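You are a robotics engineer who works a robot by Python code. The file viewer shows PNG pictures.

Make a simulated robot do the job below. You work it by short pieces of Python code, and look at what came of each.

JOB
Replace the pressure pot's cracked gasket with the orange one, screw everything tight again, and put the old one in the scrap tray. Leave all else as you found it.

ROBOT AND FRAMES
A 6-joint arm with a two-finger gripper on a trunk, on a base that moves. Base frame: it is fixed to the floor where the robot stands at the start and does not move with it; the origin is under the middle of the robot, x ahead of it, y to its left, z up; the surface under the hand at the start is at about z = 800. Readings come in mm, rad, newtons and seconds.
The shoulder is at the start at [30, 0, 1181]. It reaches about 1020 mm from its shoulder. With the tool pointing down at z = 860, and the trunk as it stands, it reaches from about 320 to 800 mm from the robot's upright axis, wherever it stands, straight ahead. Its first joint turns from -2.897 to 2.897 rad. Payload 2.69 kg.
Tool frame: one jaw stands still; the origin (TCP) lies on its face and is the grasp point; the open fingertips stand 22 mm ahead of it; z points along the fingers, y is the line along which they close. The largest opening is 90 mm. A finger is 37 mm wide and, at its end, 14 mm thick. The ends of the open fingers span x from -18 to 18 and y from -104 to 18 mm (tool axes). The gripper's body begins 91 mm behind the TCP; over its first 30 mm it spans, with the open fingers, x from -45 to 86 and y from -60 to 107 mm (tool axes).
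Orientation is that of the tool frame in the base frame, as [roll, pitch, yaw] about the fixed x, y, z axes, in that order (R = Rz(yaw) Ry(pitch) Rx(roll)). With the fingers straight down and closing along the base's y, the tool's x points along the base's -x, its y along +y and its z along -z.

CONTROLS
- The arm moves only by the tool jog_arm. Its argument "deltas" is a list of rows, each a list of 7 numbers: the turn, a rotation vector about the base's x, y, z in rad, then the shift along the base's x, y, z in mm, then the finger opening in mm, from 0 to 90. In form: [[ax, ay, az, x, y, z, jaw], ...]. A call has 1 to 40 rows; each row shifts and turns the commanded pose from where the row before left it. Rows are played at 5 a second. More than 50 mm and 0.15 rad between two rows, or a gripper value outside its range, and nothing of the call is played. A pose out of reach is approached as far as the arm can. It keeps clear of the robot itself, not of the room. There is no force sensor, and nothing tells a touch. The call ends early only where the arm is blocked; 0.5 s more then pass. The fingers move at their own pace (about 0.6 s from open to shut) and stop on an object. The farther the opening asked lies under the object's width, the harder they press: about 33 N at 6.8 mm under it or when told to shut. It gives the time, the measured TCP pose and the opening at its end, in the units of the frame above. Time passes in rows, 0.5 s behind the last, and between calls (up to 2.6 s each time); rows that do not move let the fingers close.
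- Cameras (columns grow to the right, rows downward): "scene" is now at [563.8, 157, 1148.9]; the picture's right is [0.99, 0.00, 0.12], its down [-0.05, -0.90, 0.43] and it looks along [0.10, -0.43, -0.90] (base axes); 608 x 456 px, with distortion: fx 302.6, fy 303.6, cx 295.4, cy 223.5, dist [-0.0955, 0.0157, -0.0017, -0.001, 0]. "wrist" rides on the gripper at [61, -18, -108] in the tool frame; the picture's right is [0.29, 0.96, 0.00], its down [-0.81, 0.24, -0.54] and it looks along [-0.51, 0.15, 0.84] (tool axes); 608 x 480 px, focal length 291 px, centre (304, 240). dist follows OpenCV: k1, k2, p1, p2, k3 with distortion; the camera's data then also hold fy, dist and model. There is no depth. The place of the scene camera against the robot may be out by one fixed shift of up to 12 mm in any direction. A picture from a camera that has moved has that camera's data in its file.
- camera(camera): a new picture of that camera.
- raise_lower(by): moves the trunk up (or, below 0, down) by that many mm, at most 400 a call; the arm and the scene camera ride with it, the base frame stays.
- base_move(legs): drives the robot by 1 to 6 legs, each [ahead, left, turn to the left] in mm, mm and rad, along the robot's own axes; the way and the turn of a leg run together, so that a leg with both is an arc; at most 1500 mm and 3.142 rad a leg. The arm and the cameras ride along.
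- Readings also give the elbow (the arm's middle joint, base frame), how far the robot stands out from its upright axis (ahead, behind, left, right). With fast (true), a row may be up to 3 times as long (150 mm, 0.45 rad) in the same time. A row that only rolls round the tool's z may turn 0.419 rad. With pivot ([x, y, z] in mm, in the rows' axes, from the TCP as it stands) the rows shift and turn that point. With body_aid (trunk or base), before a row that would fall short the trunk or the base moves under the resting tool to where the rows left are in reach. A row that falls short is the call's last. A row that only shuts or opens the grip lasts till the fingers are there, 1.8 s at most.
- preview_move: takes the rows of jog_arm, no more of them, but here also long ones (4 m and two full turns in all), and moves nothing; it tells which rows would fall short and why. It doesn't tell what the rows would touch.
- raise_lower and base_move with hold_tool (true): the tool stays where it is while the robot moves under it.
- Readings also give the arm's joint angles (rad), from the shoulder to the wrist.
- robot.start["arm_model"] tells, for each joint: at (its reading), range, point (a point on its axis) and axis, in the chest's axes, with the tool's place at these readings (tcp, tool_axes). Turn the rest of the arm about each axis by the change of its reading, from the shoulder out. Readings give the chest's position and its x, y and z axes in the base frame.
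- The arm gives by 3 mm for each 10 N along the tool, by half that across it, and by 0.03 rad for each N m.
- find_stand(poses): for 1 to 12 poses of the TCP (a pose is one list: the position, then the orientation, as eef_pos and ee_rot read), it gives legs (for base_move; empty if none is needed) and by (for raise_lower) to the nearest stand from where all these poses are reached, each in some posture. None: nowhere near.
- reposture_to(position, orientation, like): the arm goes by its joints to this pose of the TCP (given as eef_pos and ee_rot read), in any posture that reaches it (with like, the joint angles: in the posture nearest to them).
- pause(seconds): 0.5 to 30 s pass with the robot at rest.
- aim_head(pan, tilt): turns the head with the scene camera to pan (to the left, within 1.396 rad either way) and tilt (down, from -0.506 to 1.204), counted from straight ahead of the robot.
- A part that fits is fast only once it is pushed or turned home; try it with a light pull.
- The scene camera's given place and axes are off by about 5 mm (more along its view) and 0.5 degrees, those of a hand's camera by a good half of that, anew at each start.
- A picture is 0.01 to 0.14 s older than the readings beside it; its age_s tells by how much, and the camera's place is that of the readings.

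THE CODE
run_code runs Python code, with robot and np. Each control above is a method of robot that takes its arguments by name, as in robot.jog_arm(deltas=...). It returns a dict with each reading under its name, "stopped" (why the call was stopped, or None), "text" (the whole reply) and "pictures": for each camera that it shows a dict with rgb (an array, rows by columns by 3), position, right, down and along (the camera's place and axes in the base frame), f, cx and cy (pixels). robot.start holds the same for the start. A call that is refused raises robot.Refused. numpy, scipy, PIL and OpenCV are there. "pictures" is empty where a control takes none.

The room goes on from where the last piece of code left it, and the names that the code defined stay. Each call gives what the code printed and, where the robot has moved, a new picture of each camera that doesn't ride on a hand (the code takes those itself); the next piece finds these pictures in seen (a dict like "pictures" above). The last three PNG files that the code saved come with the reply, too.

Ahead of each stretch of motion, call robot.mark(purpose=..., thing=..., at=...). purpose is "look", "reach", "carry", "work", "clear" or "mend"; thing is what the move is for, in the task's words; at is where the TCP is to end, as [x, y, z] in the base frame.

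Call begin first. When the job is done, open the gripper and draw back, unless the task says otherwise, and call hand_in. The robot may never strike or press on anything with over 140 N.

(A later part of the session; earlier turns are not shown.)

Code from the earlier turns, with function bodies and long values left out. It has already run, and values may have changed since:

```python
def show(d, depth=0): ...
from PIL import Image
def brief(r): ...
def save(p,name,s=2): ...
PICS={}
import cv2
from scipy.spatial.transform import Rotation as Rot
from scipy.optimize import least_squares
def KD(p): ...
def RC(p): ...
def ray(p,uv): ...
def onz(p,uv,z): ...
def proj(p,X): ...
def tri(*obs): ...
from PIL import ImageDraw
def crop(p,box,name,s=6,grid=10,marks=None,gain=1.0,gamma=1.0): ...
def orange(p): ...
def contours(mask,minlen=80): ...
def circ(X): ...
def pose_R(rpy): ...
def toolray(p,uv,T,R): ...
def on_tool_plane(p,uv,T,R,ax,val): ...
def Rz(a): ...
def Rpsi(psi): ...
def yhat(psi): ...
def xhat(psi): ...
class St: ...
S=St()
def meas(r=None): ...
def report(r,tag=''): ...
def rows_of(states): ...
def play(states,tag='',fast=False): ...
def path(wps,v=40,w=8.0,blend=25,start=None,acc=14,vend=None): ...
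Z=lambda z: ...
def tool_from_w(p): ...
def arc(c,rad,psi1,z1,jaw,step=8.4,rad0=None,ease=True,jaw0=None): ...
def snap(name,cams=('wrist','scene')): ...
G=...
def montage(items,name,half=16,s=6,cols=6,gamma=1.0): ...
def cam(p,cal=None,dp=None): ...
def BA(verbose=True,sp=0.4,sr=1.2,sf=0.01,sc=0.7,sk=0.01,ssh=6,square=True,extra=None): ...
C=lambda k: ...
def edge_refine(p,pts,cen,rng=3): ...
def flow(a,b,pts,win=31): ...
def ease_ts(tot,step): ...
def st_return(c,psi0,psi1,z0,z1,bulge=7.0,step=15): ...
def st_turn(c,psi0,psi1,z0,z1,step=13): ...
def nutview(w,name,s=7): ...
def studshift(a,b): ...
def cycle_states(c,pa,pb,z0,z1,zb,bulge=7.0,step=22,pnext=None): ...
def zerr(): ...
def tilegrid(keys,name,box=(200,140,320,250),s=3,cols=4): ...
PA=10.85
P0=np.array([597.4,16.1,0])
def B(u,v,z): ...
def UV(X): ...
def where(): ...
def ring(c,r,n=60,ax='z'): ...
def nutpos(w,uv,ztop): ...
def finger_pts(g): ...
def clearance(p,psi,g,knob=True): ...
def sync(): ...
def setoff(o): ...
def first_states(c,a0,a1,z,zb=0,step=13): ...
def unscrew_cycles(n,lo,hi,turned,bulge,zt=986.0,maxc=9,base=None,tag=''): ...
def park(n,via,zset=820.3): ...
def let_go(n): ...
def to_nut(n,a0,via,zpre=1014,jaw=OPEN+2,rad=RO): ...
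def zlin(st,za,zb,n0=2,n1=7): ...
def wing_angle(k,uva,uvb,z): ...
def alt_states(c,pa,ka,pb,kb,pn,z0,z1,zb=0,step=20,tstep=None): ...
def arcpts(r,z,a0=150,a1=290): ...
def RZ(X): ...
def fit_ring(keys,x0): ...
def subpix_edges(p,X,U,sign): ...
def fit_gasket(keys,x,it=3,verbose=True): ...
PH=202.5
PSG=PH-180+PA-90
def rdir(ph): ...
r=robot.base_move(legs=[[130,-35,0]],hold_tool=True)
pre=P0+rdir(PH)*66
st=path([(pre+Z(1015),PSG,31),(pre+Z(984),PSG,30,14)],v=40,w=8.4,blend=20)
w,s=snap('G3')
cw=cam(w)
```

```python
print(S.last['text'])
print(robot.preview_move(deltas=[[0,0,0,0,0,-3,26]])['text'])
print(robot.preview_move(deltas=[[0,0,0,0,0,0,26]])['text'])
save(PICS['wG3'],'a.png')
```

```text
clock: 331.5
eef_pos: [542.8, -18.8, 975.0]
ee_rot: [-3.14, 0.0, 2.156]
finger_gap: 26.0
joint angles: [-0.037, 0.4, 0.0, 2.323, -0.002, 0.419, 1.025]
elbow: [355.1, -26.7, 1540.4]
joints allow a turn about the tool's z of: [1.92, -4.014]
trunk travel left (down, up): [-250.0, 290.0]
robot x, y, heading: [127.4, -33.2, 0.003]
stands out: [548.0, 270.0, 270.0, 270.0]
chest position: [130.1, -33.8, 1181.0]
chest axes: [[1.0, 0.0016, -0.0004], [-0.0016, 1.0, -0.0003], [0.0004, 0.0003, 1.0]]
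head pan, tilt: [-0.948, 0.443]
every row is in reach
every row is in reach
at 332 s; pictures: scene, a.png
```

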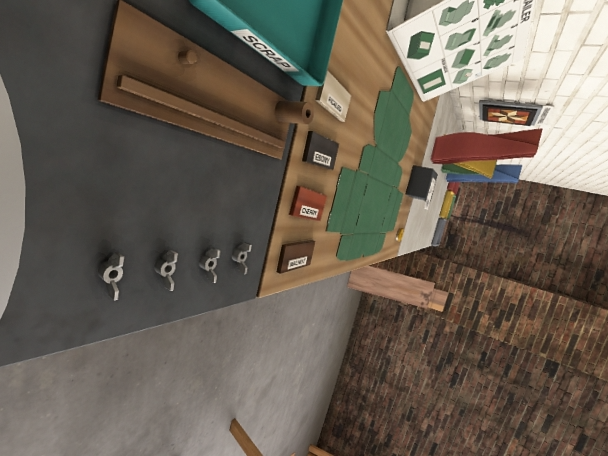

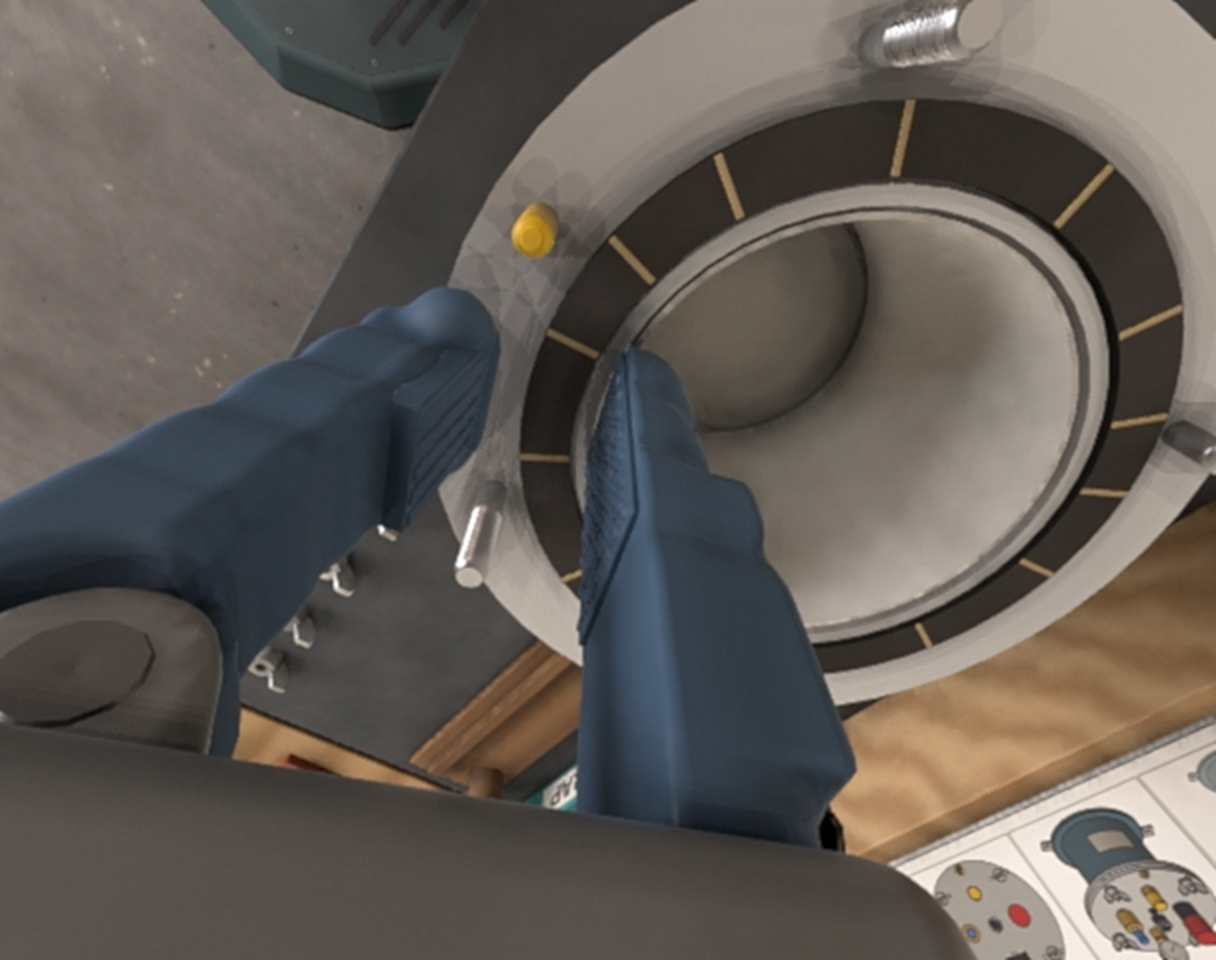

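```python
play([(S.p+Z(4),PSG,26),(S.p+Z(8.5),PSG,26)],'ease'); w,s=snap('G4')
from scipy.ndimage import map_coordinates
def polar(p,z,r0=55,r1=95,a0=-180,a1=180,dr=0.1,da=0.5,c=P0):
    a=np.radians(np.arange(a0,a1,da)+PA); r=np.arange(r0,r1,dr); A,Rr=np.meshgrid(a,r)
    X=np.c_[c[0]+(Rr*np.cos(A)).ravel(),c[1]+(Rr*np.sin(A)).ravel(),np.full(A.size,z)]; uv=proj(p,X)
    im=np.stack([map_coordinates(p['rgb'][...,k].astype(float),[uv[:,1],uv[:,0]],order=3) for k in range(3)],-1).reshape(A.shape+(3,))
    return np.clip(255*np.clip(im/255,0,1)**0.7,0,255).astype(np.uint8)
ims=[]
for k in ('wG3','wG2','wG0'):
    im=Image.fromarray(polar(C(k),943.4,da=0.3)); d=ImageDraw.Draw(im)
    for r_ in range(60,95,5): d.line([(0,(r_-55)*10),(1200,(r_-55)*10)],fill=(0,255,0) if r_%10==0 else (0,140,0)); d.text((2,(r_-55)*10),str(r_),fill=(255,255,0))
    for a_ in range(-150,180,30): d.text(((a_+180)/0.3,2),str(a_),fill=(255,255,0))
    ims.append(np.array(im)); print(k,UV(C(k)['position']))
Image.fromarray(np.concatenate(ims)).save('a.png')
crop(PICS['wG3'],(470,90,608,290),'b.png',s=6,gamma=0.6)
```

```text
ease t=332.1 cmd=[541.85 -20.46 972.  ] psi=-56.6 | meas=[542.9 -18.8 975. ] d=[1.05 1.66 3.  ] dpsi=0.24 lean=[-0.24 -0.22] gap=26.0 q7=1.028 stop=None
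  snap G4 T [542.67 -21.1  974.45] d [ 0.82 -0.64  2.45] lean [-0.34 -0.34]
wG3 [-101.3    25.43 1082.67]
wG2 [-101.64   25.29 1092.87]
wG0 [-139.92   -8.96 1168.77]
at 332 s; pictures: scene, a.png, b.png
```

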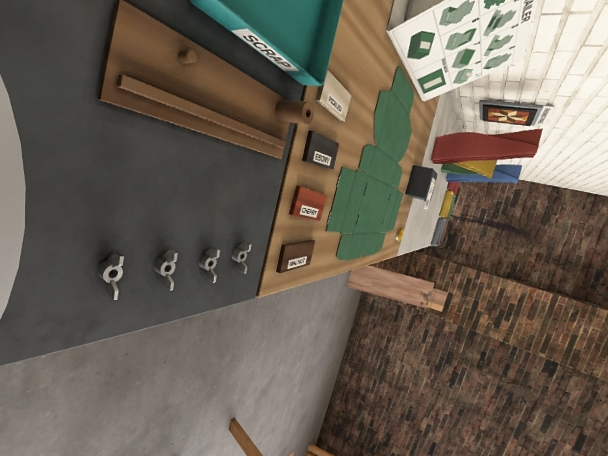

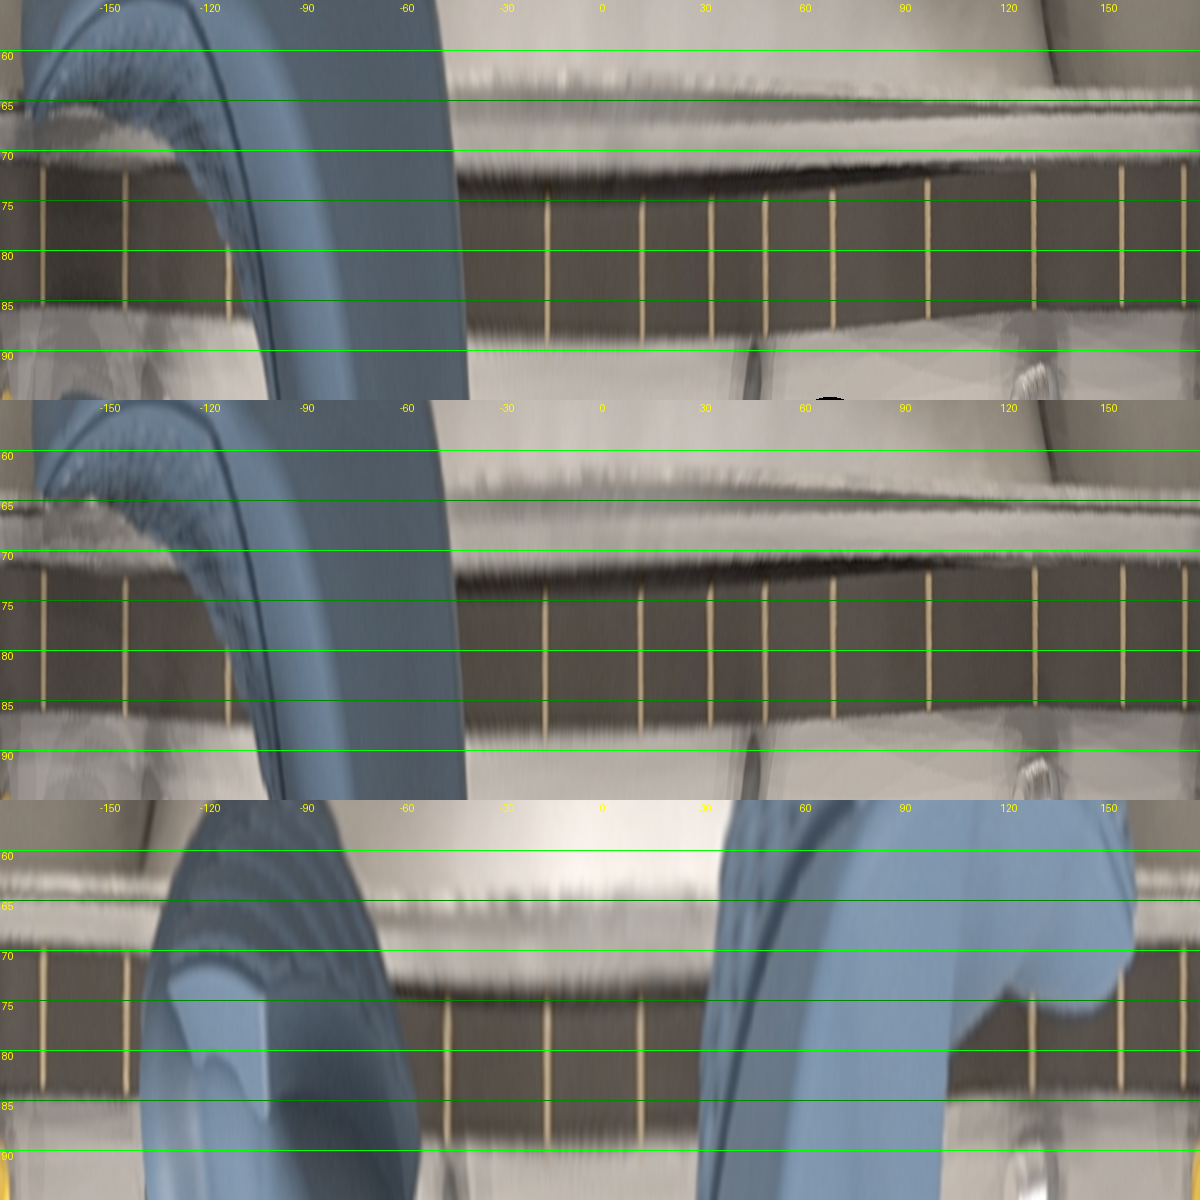

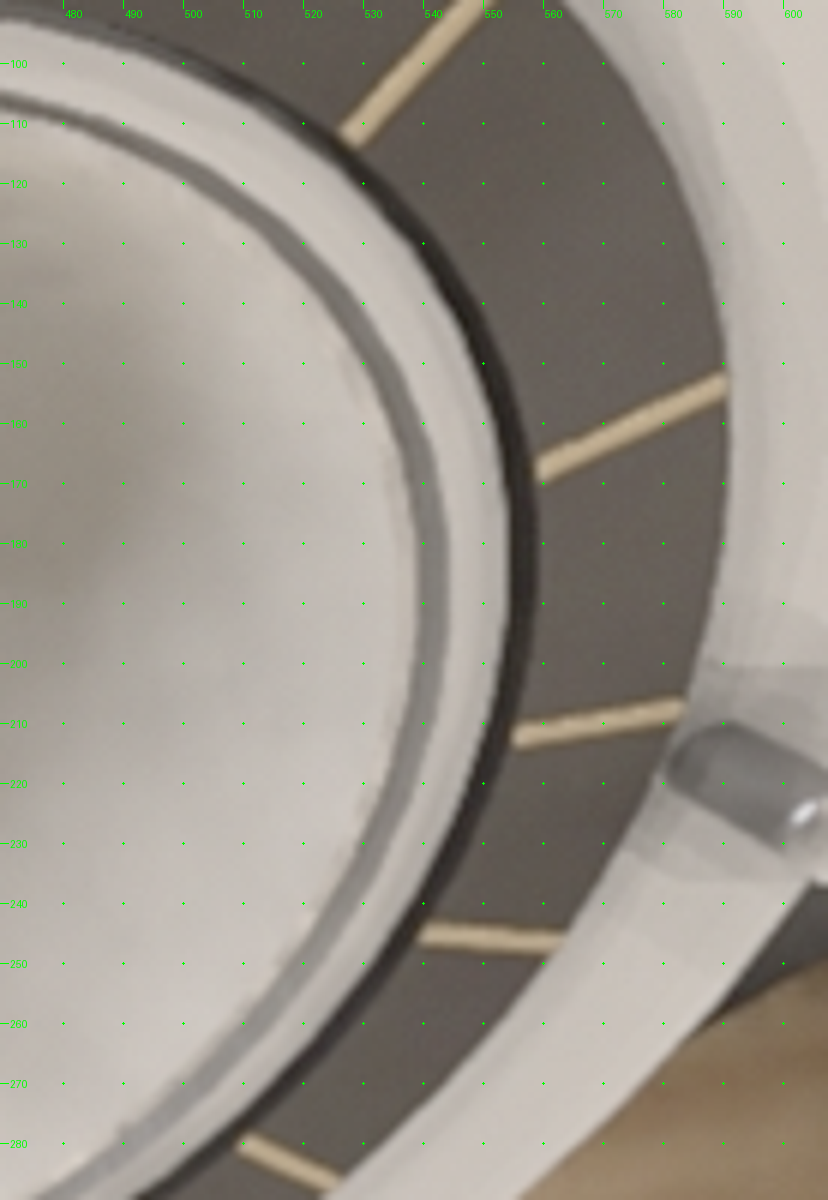

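```python
def ring_edges(p,r,z,sign,rng=2.0,thr=6,only=None):
    """edge points near the circle; sign=+1: brighter outside"""
    g=cv2.GaussianBlur(cv2.cvtColor(p['rgb'],cv2.COLOR_RGB2GRAY).astype(np.float32),(0,0),0.4); hsv=p['rgb'].astype(float); out=[]
    for a in np.arange(0,360,3.):
        U=Rz(a)@[1,0,0]; X=P0+Z(z)+U*r; v=X-p['position']
        if v@p['along']<0.6*np.linalg.norm(v): continue
        if only=='away' and v@U<0: continue
        if only=='toward' and v@U>0: continue
        t=np.arange(-rng,rng+.01,0.05); uv=proj(p,X+np.outer(t,U)); h,w_=g.shape
        if uv.min()<2 or uv[:,0].max()>w_-3 or uv[:,1].max()>h-3: continue
        col=hsv[uv[:,1].round().astype(int),uv[:,0].round().astype(int)]
        if (abs(col[:,2]-col[:,0])>28).any() or (col[:,2]-col[:,0]>6).any(): continue
        val=map_coordinates(g,[uv[:,1],uv[:,0]],order=3); d=np.gradient(val)*sign/0.05; i=np.argmax(d)
        if d[i]>thr and 2<i<len(t)-3: out.append(uv[i])
    return np.array(out)
for k in ('wG0','wG1','wG2','wG3','wG4'):
    p=C(k); E=[ring_edges(p,110.2,943.4,-1,3,25),ring_edges(p,85.4,947,1,3,25,None),ring_edges(p,71,945,-1,2.5,25,'away'),ring_edges(p,71,947,-1,2.5,25,'toward')]
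    def f(x):
        out=[]
        for e,r_,z in zip(E,(110.2,x[5],x[6],x[6]),(x[2],x[3],x[4],x[3])):
            if len(e)>1: out.append(np.hypot(*(onz(p,e,z)[:,:2]-x[:2]).T)-r_)
        return np.concatenate(out+[[(x[6]-71)/1.0*0.2]])
    o=least_squares(f,[597.4,16.1,943,947,945,85.4,71],loss='cauchy',f_scale=0.3); print(k,[len(e) for e in E],'c',o.x[:2],'flange,top,land',o.x[2:5],'r',o.x[5:],np.median(abs(o.fun)).round(2))
```

```text
wG0 [74, 57, 31, 17] c [597.78  15.16] flange,top,land [943.3  947.2  946.27] r [85.38 70.32] 0.12
wG1 [75, 57, 29, 17] c [597.3   15.32] flange,top,land [943.1  946.75 945.88] r [85.49 70.45] 0.14
wG2 [35, 89, 52, 29] c [596.33  15.53] flange,top,land [942.33 946.67 945.35] r [85.3  70.32] 0.1
wG3 [22, 89, 56, 28] c [596.51  16.33] flange,top,land [942.45 946.79 945.38] r [85.31 70.33] 0.12
wG4 [25, 85, 57, 27] c [597.95  15.1 ] flange,top,land [943.   947.07 945.66] r [85.36 70.38] 0.11
at 332 s; pictures: none, as the robot has not moved
```

```python
for k in ('s6','s7','s11','s18','s4'):
    p=C(k); o=p['R'].T@(p['position']-p['T']); print(k,'cam in tool',o)
p=C('s7'); crop(p,(20,270,280,456),'a.png',s=5,gamma=0.7)
p=C('s18'); crop(p,(40,260,280,456),'b.png',s=5,gamma=0.7)
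crop(PICS['w20'],(130,120,370,280),'c.png',s=6,gamma=0.6)
```

```text
s6 cam in tool [-27.75  73.87 -55.11]
s7 cam in tool [-27.95  74.12 -55.07]
s11 cam in tool [-27.29  75.47 -55.54]
s18 cam in tool [-21.58  71.44 -53.98]
s4 cam in tool [-24.99  66.58 -54.82]
at 332 s; pictures: a.png, b.png, c.png
```

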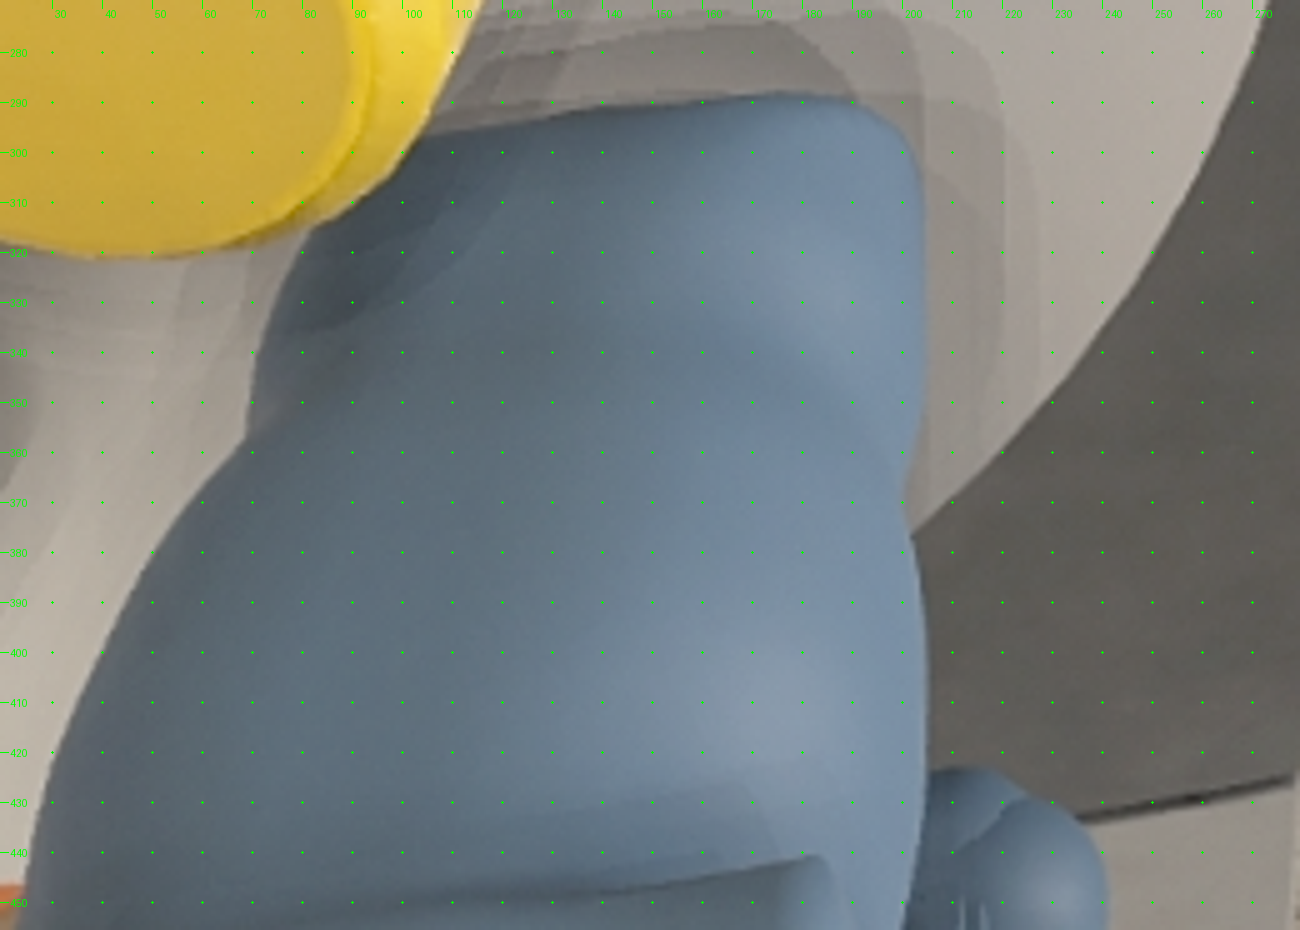

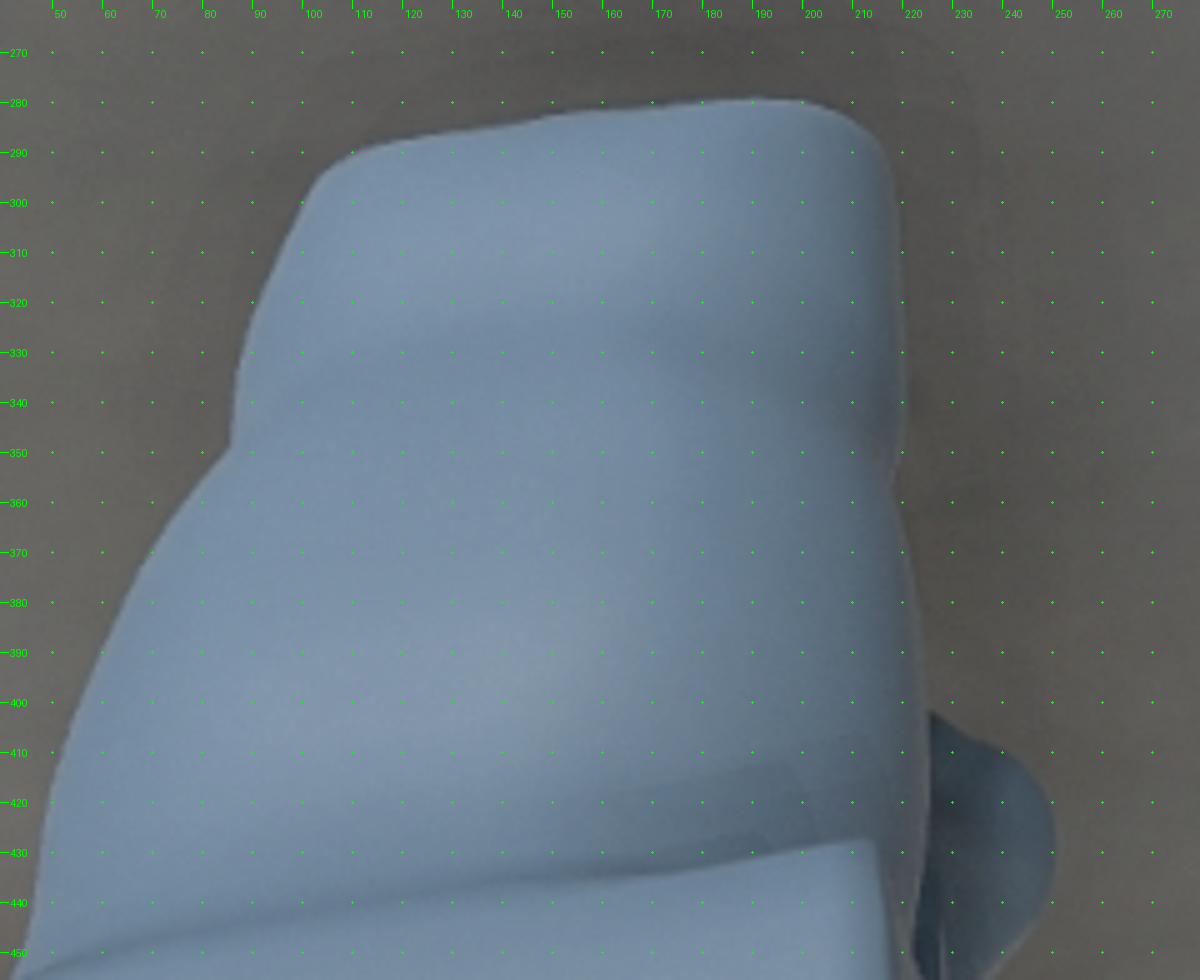

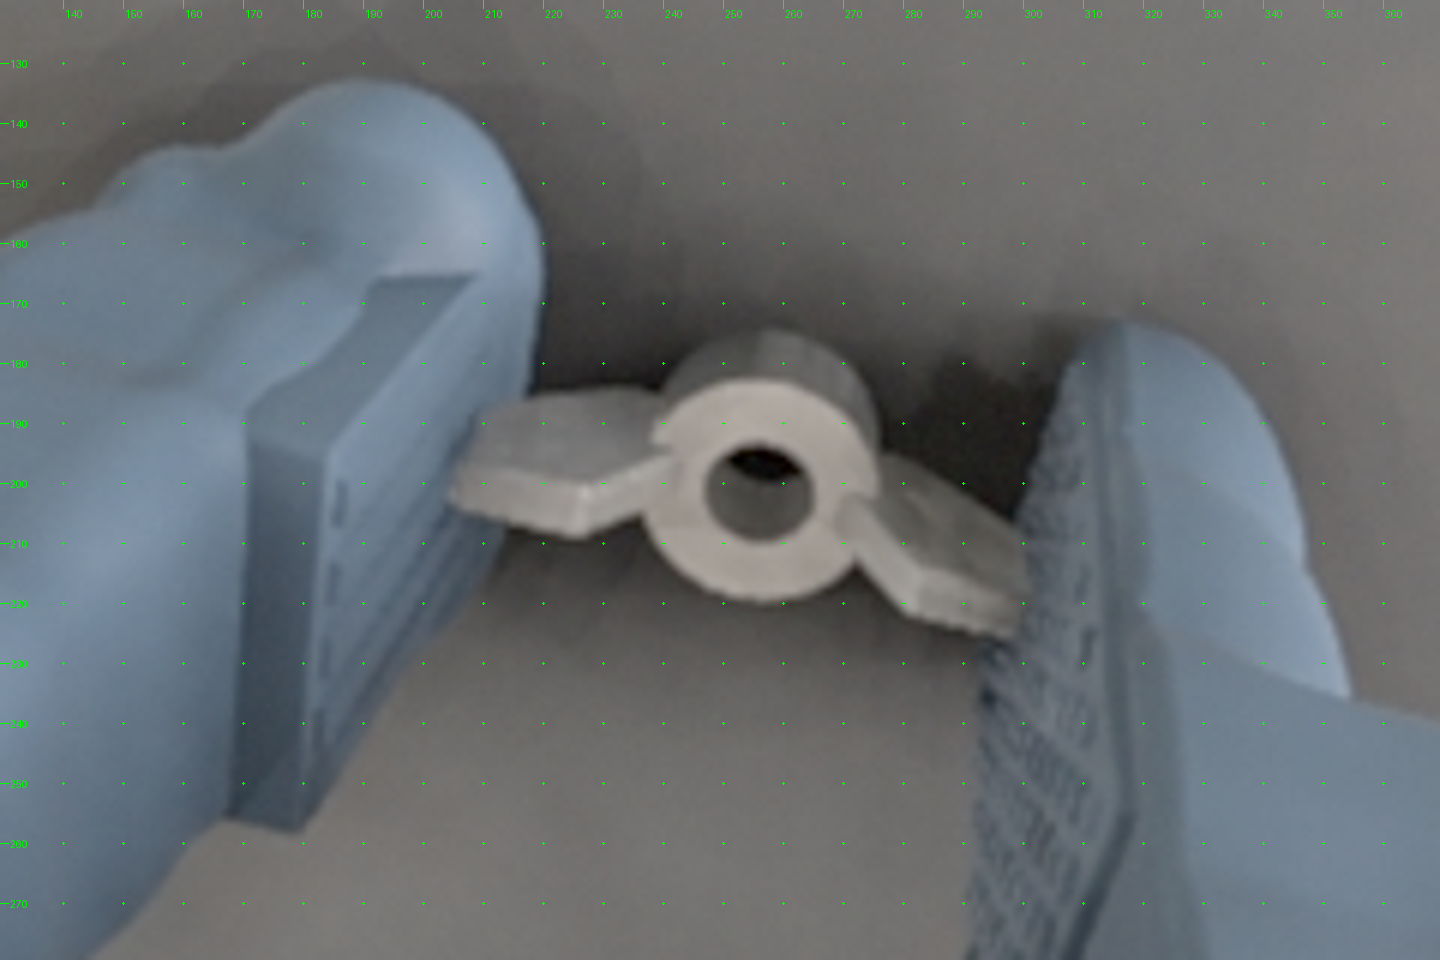

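```python
def rays_tool(k,uvs):
    p=C(k); return [toolray(p,uv,p['T'],p['R']) for uv in uvs]
def raybox(o,d,c,h):
    t=np.arange(60,220,0.1); X=o+np.outer(t,d)-c; q=np.abs(X)-h; dist=np.linalg.norm(np.maximum(q,0),axis=1)+np.minimum(q.max(1),0); return dist.min()
RM=rays_tool('w20',[(175,139.5),(180,135.5),(189,132.5),(200,134.5),(210,141),(216,151),(220,161),(219,175),(217.5,185)])+rays_tool('s18',[(226,401.5),(232,406),(240,410),(247,417),(250.5,428),(248,440),(242,448)])
for x0 in ([-52,15,8,1,1,10],[-52,20,10,3,3,6]):
    f=lambda x: np.r_[[raybox(o,d,np.array([0,x[0],x[1]]),np.abs(x[2:5]))-x[5] for o,d in RM],0.02*x[3],0.02*x[4]]
    o=least_squares(f,x0,diff_step=1e-2); print('moving',o.x,'inner y',o.x[0]+abs(o.x[3])+o.x[5],'lowest z',o.x[1]+abs(o.x[4])+o.x[5],'halfwidth',abs(o.x[2])+o.x[5],o.fun.round(1))
RFx=rays_tool('w20',[(315,172.7),(322,174),(330,179),(338,187),(344,199)])+rays_tool('s18',[(102,296),(110,290),(130,286),(160,282),(190,279.5),(205,281),(215,288),(219,300)])
f=lambda x: np.array([raybox(o,d,np.array([0,x[0]-20,x[1]-20]),np.array([x[2],20,20]))-x[3] for o,d in RFx])
o=least_squares(f,[8,18,10,6],diff_step=1e-2); print('fixed',o.x,'outer y',o.x[0]+o.x[3],'tip z',o.x[1]+o.x[3],'half',o.x[2]+o.x[3],o.fun.round(1))
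for o_,d_ in RFx[7:10]: print([ (o_+d_*(y-o_[1])/d_[1]).round(1) for y in (5,10,14)])
```

```text
moving [-51.27  15.86   9.79   0.67  -0.    11.14] inner y -39.454772069529014 lowest z 26.9947691728894 halfwidth 20.92836596023383 [-0.5  0.3  1.3  1.5  1.1  0.2  0.2  0.1  0.1 -0.5 -1.5 -1.  -0.2  0.2 -0.4 -1.4  0.  -0. ]
moving [-51.43  16.52  10.08   0.97   0.    10.69] inner y -39.762994152366325 lowest z 27.21413725027027 halfwidth 20.773213276517822 [-0.6  0.2  1.2  1.5  1.   0.1  0.3  0.3  0.3 -0.7 -1.7 -1.2 -0.2  0.4 -0.1 -0.9  0.   0. ]
fixed [ 6.3  15.86  5.84 14.23] outer y 20.53400698875318 tip z 30.0895245143481 half 20.07040986067808 [ 0.4  0.7 -0.1 -0.5 -0.4  1.1  1.1 -0.2 -0.3 -0.3  0.3  0.  -1.6]
[array([15.1,  5. , 42. ]), array([12.3, 10. , 34.8]), array([10.1, 14. , 29. ])]
[array([ 4.6,  5. , 42.3]), array([ 2.7, 10. , 35. ]), array([ 1.1, 14. , 29.2])]
[array([-6.1,  5. , 41.5]), array([-7.2, 10. , 34.3]), array([-8.2, 14. , 28.5])]
at 332 s; pictures: none, as the robot has not moved
```

```python
LT=28.7
S.lam=0.0
def Rt(psi,lam=0.0): return Rpsi(psi)@Rot.from_euler('x',-lam,degrees=True).as_matrix()
def tcp_of_tip(tip,psi,lam): return np.array(tip,float)-Rt(psi,lam)@[0,0,LT]
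def rows_of(states):
    rows=[];p=S.p.copy();R=Rt(S.psi,S.lam)
    for s_ in states:
        q=np.array(s_[0],float); Rn=Rt(s_[1],s_[3] if len(s_)>3 else 0.0)
        rows.append([float(v) for v in Rot.from_matrix(Rn@R.T).as_rotvec()]+[float(v) for v in (q-p)]+[float(s_[2])]); p=q;R=Rn
    return rows
def play(states,tag='',fast=False,**kw):
    r=None
    for i in range(0,len(states),40):
        ch=states[i:i+40]; rows=rows_of(ch)
        if fast: kw['fast']=True
        r=robot.jog_arm(deltas=rows,**kw)
        S.p=np.array(ch[-1][0],float);S.psi=ch[-1][1];S.jaw=ch[-1][2];S.lam=ch[-1][3] if len(ch[-1])>3 else 0.0;S.last=r
        if r['stopped']: print('STOPPED',r['text']); break
    report(r,tag); return r
def with_lean(st,l0,l1,t0=0.0,t1=1.0):
    n=len(st); out=[]
    for i,s_ in enumerate(st):
        t=np.clip(((i+1)/n-t0)/(t1-t0),0,1); t=t*t*(3-2*t); out.append((s_[0],s_[1],s_[2],l0+(l1-l0)*t))
    return out
PH=90; PSG=PH+PA-90
robot.mark(purpose='reach',thing='cracked gasket',at=[float(v) for v in P0+rdir(PH)*89.5+Z(971.5)])
pre=P0+rdir(PH)*90
st=path([(S.p*[1,1,0]+Z(1020),S.psi,30,20),(pre+Z(1020),PSG,40),(pre+Z(981),PSG,40,12)],v=40,w=8.4,blend=25)
play(st,'to left side'); w,s=snap('G5'); sync()
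cw=cam(w); crop(w,(170,110,400,300),'a.png',s=6,gamma=0.7,marks=proj(cw,np.r_[ring(P0+Z(946.9),70.3,120),ring(P0+Z(946.9),85.3,120)]))
```

```text
to left side t=336.1 cmd=[580.46 104.49 981.  ] psi=10.8 | meas=[582.5 105.3 982.8] d=[2.04 0.81 1.8 ] dpsi=-0.04 lean=[ 0.24 -0.05] gap=40.1 q7=0.136 stop=None
  snap G5 T [582.97 103.58 981.29] d [ 2.51 -0.92  0.29] lean [ 0.36 -0.15]
  sync [ 2.28 -0.05  0.59] off [ 3.33 -1.5   4.85]
at 336 s; pictures: scene, a.png
```

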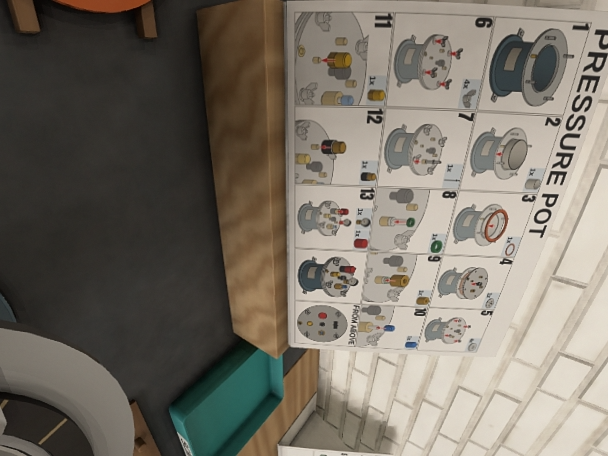

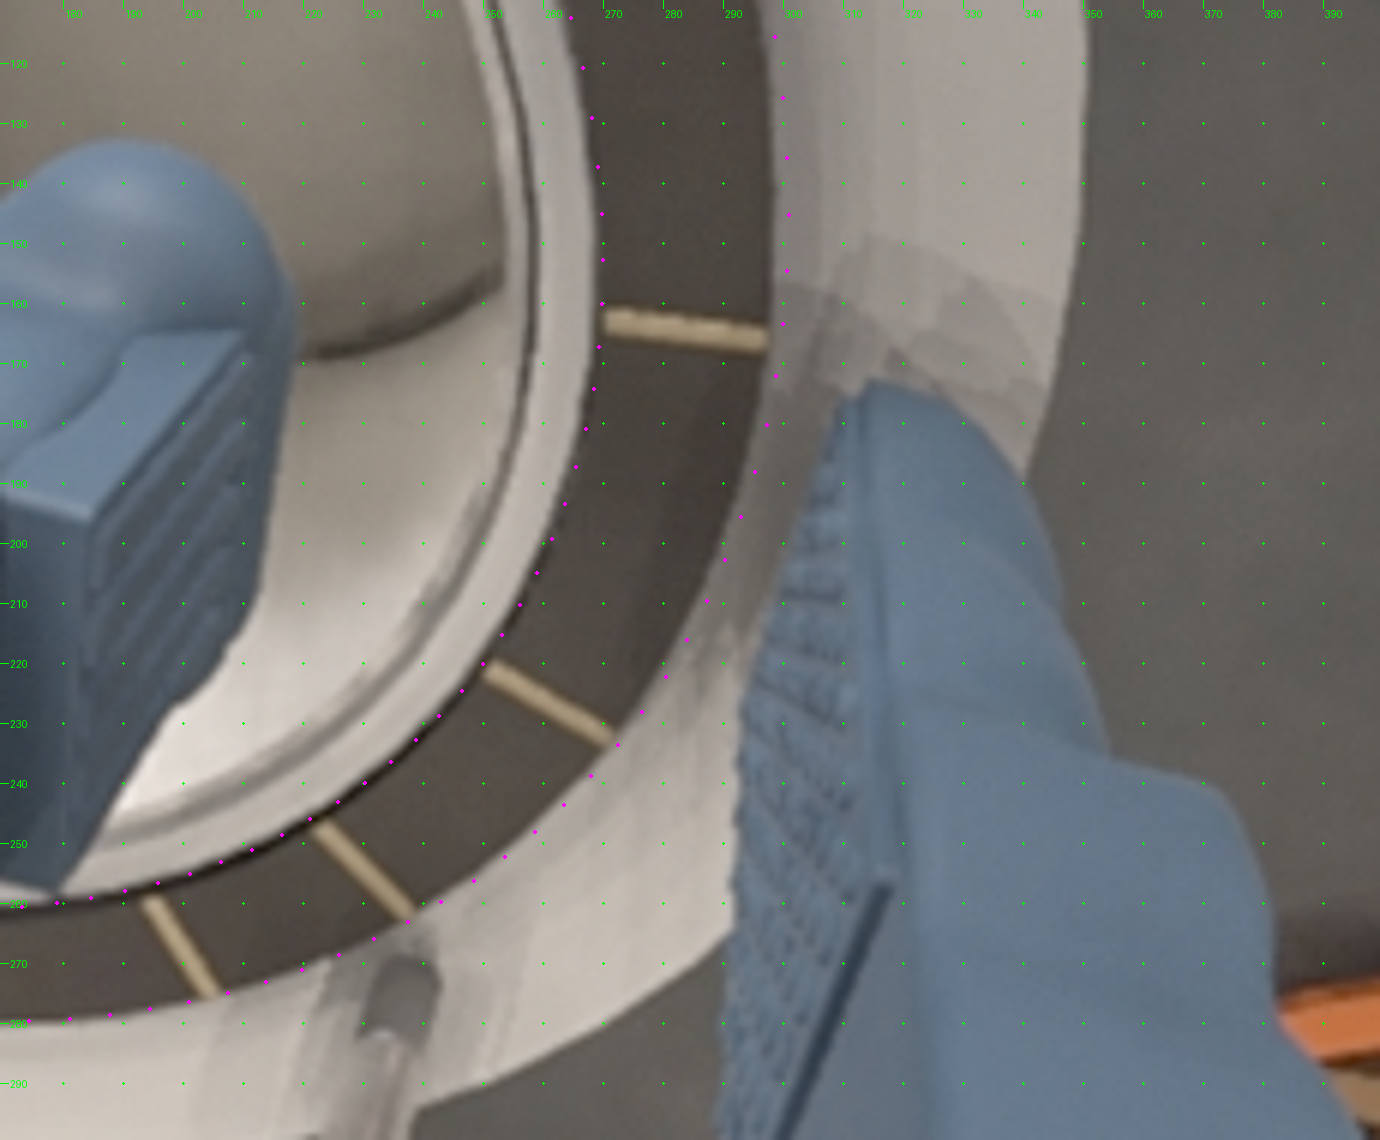

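```python
play(path([(P0+rdir(PH)*89+Z(969.5),PSG,40)],v=4,acc=3),'touch'); w,s=snap('G6'); print(RZ(where()), S.last['chest axes'] if 'chest axes' in S.last else '')
cw=cam(w); crop(w,(240,140,360,250),'a.png',s=10,gamma=0.7)
```

```text
touch t=337.3 cmd=[580.65 103.51 969.5 ] psi=10.8 | meas=[579.9 105.  971.5] d=[-0.75  1.49  2.  ] dpsi=-0.10 lean=[0.29 0.02] gap=40.1 q7=0.133 stop=None
  snap G6 T [580.53 102.46 971.4 ] d [-0.11 -1.05  1.9 ] lean [ 0.45 -0.11]
[ 89.3   90.24 971.  ] [[1.0, 0.0016, -0.0025], [-0.0016, 1.0, -0.0009], [0.0025, 0.0009, 1.0]]
at 337 s; pictures: scene, a.png
```

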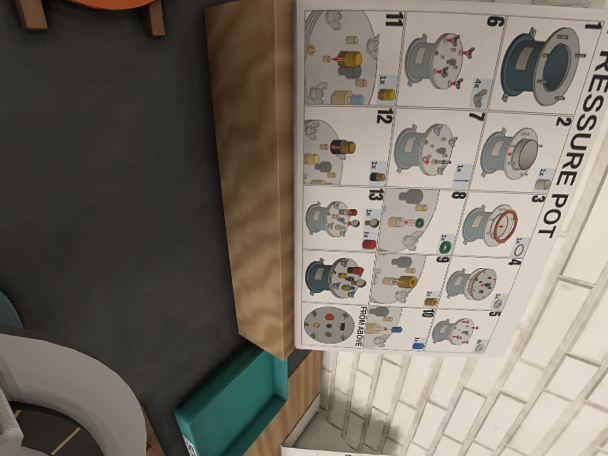

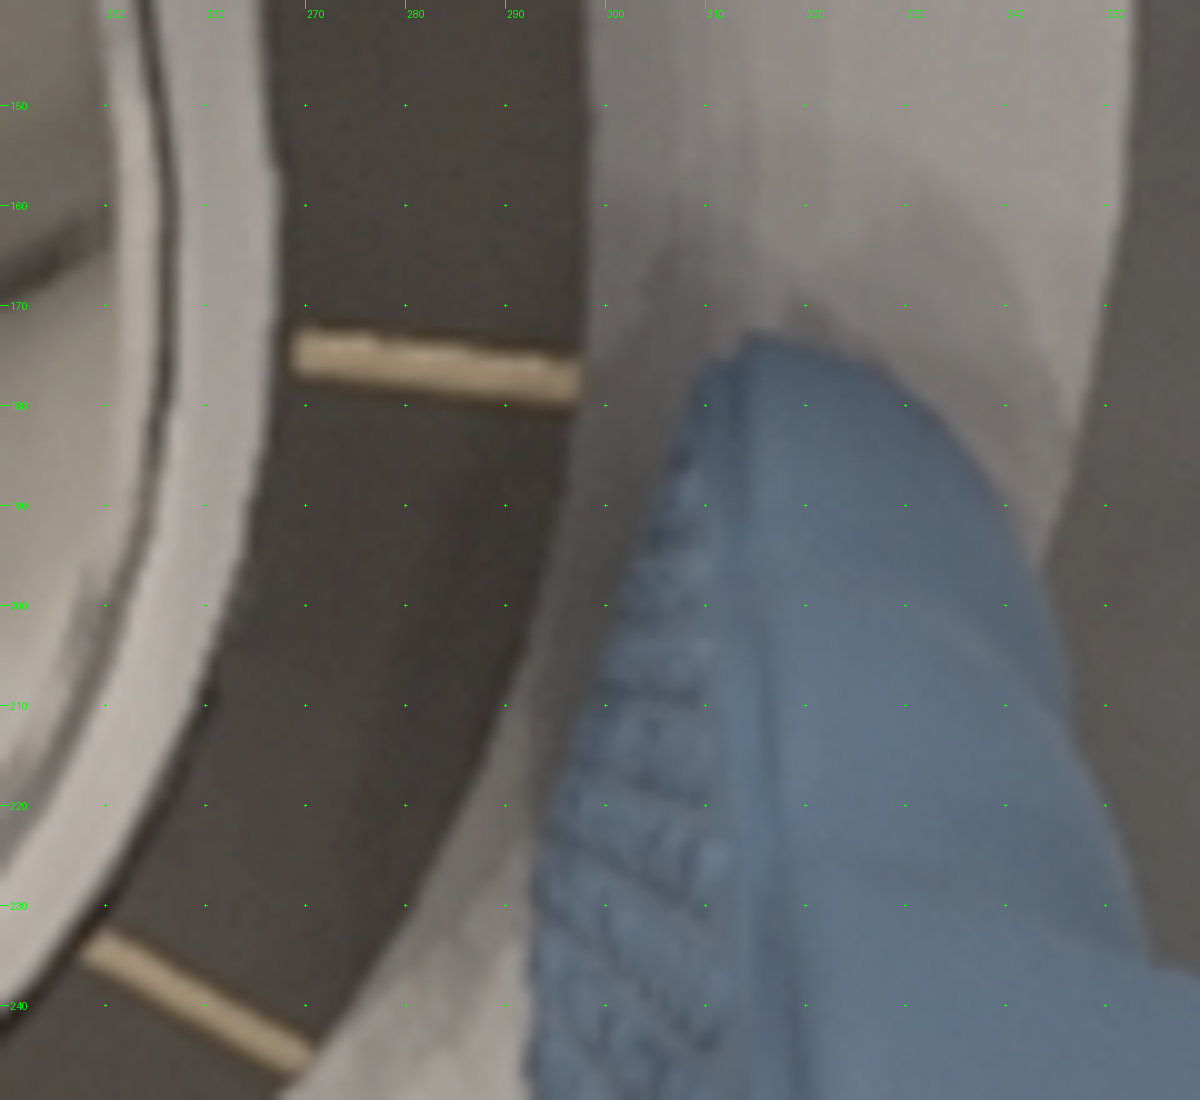

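```python
robot.mark(purpose='work',thing='cracked gasket',at=[float(v) for v in P0+rdir(PH)*79+Z(976.5)])
def at(r,z): return P0+rdir(PH)*r+Z(z)
st=[(at(r_,z_),PSG,40) for r_,z_ in [(88,971.2),(86,971.6),(84,971.6),(82,971.6),(81,971.8),(80.7,973),(80.4,974.4),(80,975.8),(79.4,977),(78.6,977.6)]]
play(st,'climb'); w,s=snap('G7'); print(RZ(where()))
cw=cam(w); crop(w,(0,0,400,340),'a.png',s=3,gamma=0.7,marks=proj(cw,np.r_[ring(P0+Z(946.9),70.3,120),ring(P0+Z(946.9),85.3,120)]))
```

```text
climb t=339.7 cmd=[582.6   93.29 977.6 ] psi=10.8 | meas=[580.3  96.8 973.5] d=[-2.3   3.51 -4.1 ] dpsi=0.01 lean=[-0.05  0.55] gap=40.1 q7=0.08 stop=None
  snap G7 T [580.62  96.29 974.01] d [-1.98  3.   -3.59] lean [0.06 0.47]
[ 82.21  91.04 973.3 ]
at 340 s; pictures: scene, a.png
```

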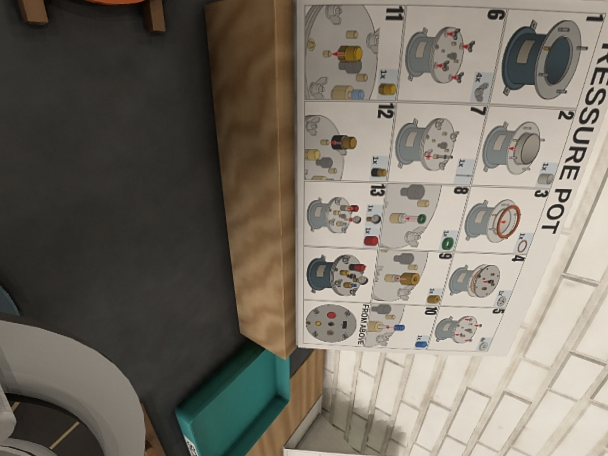

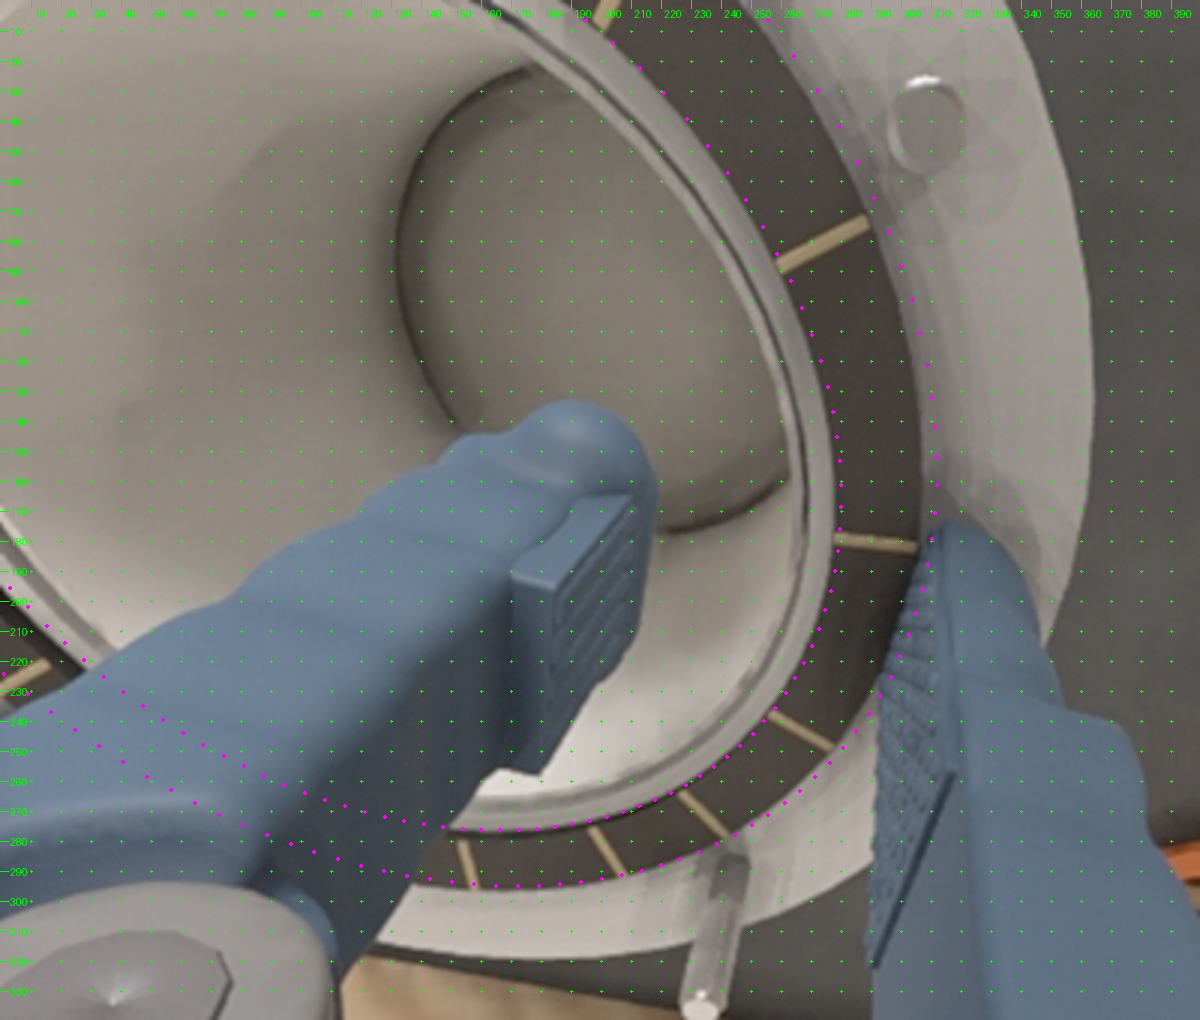

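```python
def polar_stack(keys,name,z=945.5,a0=20,a1=160,da=0.12):
    ims=[]
    for k in keys:
        im=Image.fromarray(polar(C(k),z,a0=a0,a1=a1,da=da,r0=57,r1=92)); d=ImageDraw.Draw(im); W=im.width
        for r_ in range(60,92,5):
            for x_ in range(0,W,12): d.point([(x_,(r_-57)*10)],fill=(0,255,0))
            d.text((2,(r_-57)*10),str(r_),fill=(255,255,0))
        for a_ in range(a0,a1,10): d.text(((a_-a0)/da,2),str(a_),fill=(255,255,0))
        d.text((30,20),k,fill=(255,0,0)); ims.append(np.array(im))
    Image.fromarray(np.concatenate(ims)).save(name)
polar_stack(['wG6','wG7'],'a.png',a0=-10,a1=160,da=0.14)
print(S.last['text'])
```

```text
clock: 339.7
eef_pos: [580.3, 96.8, 973.5]
ee_rot: [3.132, 0.001, -2.952]
finger_gap: 40.1
joint angles: [-0.291, 0.476, 0.0, 2.166, 0.023, 0.49, 0.08]
elbow: [373.4, 30.8, 1524.8]
joints allow a turn about the tool's z of: [2.793, -2.967]
trunk travel left (down, up): [-250.0, 290.0]
robot x, y, heading: [127.5, -33.1, 0.003]
stands out: [528.0, 270.0, 271.0, 270.0]
chest position: [134.6, -30.5, 1180.5]
chest axes: [[1.0, 0.0018, -0.0031], [-0.0018, 1.0, -0.0034], [0.0031, 0.0034, 1.0]]
head pan, tilt: [-0.948, 0.443]
at 340 s; pictures: a.png
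```

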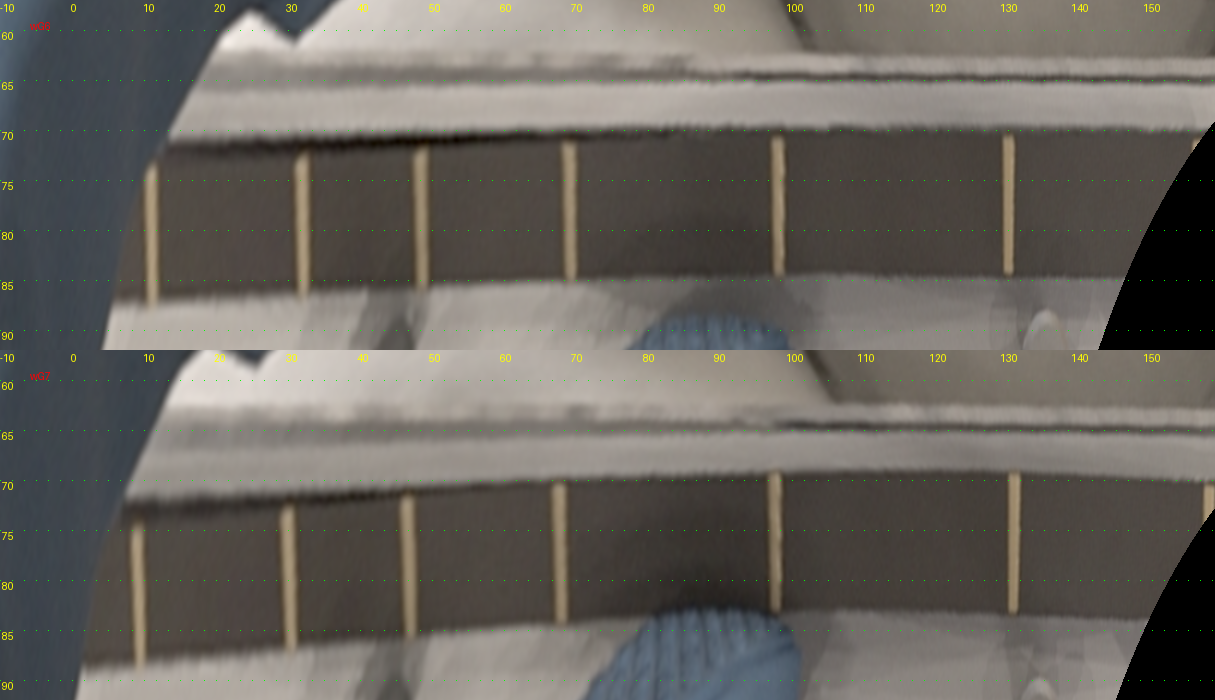

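```python
import inspect
print(S)
where()
snap('G8',('wrist','scene'))
save(PICS['wG8']['rgb'],'a.png') if False else None
print(list(PICS.keys())[-20:])
```

```text
<St object at 0x7fbb85950c20>
  snap G8 T [580.62  96.29 974.01] d [-1.98  3.   -3.59] lean [0.06 0.47]
['wK7', 'sK7', 'wG0', 'sG0', 'wG1', 'sG1', 'wG2', 'sG2', 'wG3', 'sG3', 'wG4', 'sG4', 'wG5', 'sG5', 'wG6', 'sG6', 'wG7', 'sG7', 'wG8', 'sG8']
at 340 s; pictures: none, as the robot has not moved
```

```python
Image.fromarray(PICS['wG8']['rgb']).resize((1216,960),Image.BICUBIC).save('a.png')
Image.fromarray(PICS['sG8']['rgb']).resize((1216,912),Image.BICUBIC).save('b.png')
polar_stack(['wG5','wG6','wG8'],'c.png')
print(vars(S).keys(), S.p,S.psi,S.jaw,S.lam,S.off)
for k in ['wG0','wG1','wG2','wG3','wG4','wG5','wG6','wG7','wG8']: print(k, RZ(PICS[k]['T']), PICS[k]['gap'], RZ(PICS[k]['cmd']))
```

```text
dict_keys(['p', 'psi', 'jaw', 'last', 'tilt', 'off', 'lam']) [582.6   93.29 977.6 ] 10.849999999999994 40 0.0 [ 3.33 -1.5   4.85]
wG0 [  78.28  173.91 1060.25] 39.9 [  80.62  172.87 1060.  ]
wG1 [  77.62  173.12 1060.32] 39.9 [  80.62  172.87 1060.  ]
wG2 [  67.32 -157.66  984.29] 29.8 [  66.  -157.5  984. ]
wG3 [  66.93 -157.93  973.91] 26.0 [  66.5 -157.5  963.5]
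wG4 [  66.17 -156.65  974.45] 26.0 [  66.5 -157.5  972. ]
wG5 [ 88.66  88.52 981.29] 40.1 [ 90.  90. 981.]
wG6 [ 87.99  90.2  971.4 ] 40.1 [ 89.   90.  969.5]
wG7 [ 81.93  90.97 974.01] 40.1 [ 78.6  90.  977.6]
wG8 [ 81.93  90.97 974.01] 40.1 [ 78.6  90.  977.6]
at 340 s; pictures: a.png, b.png, c.png
```

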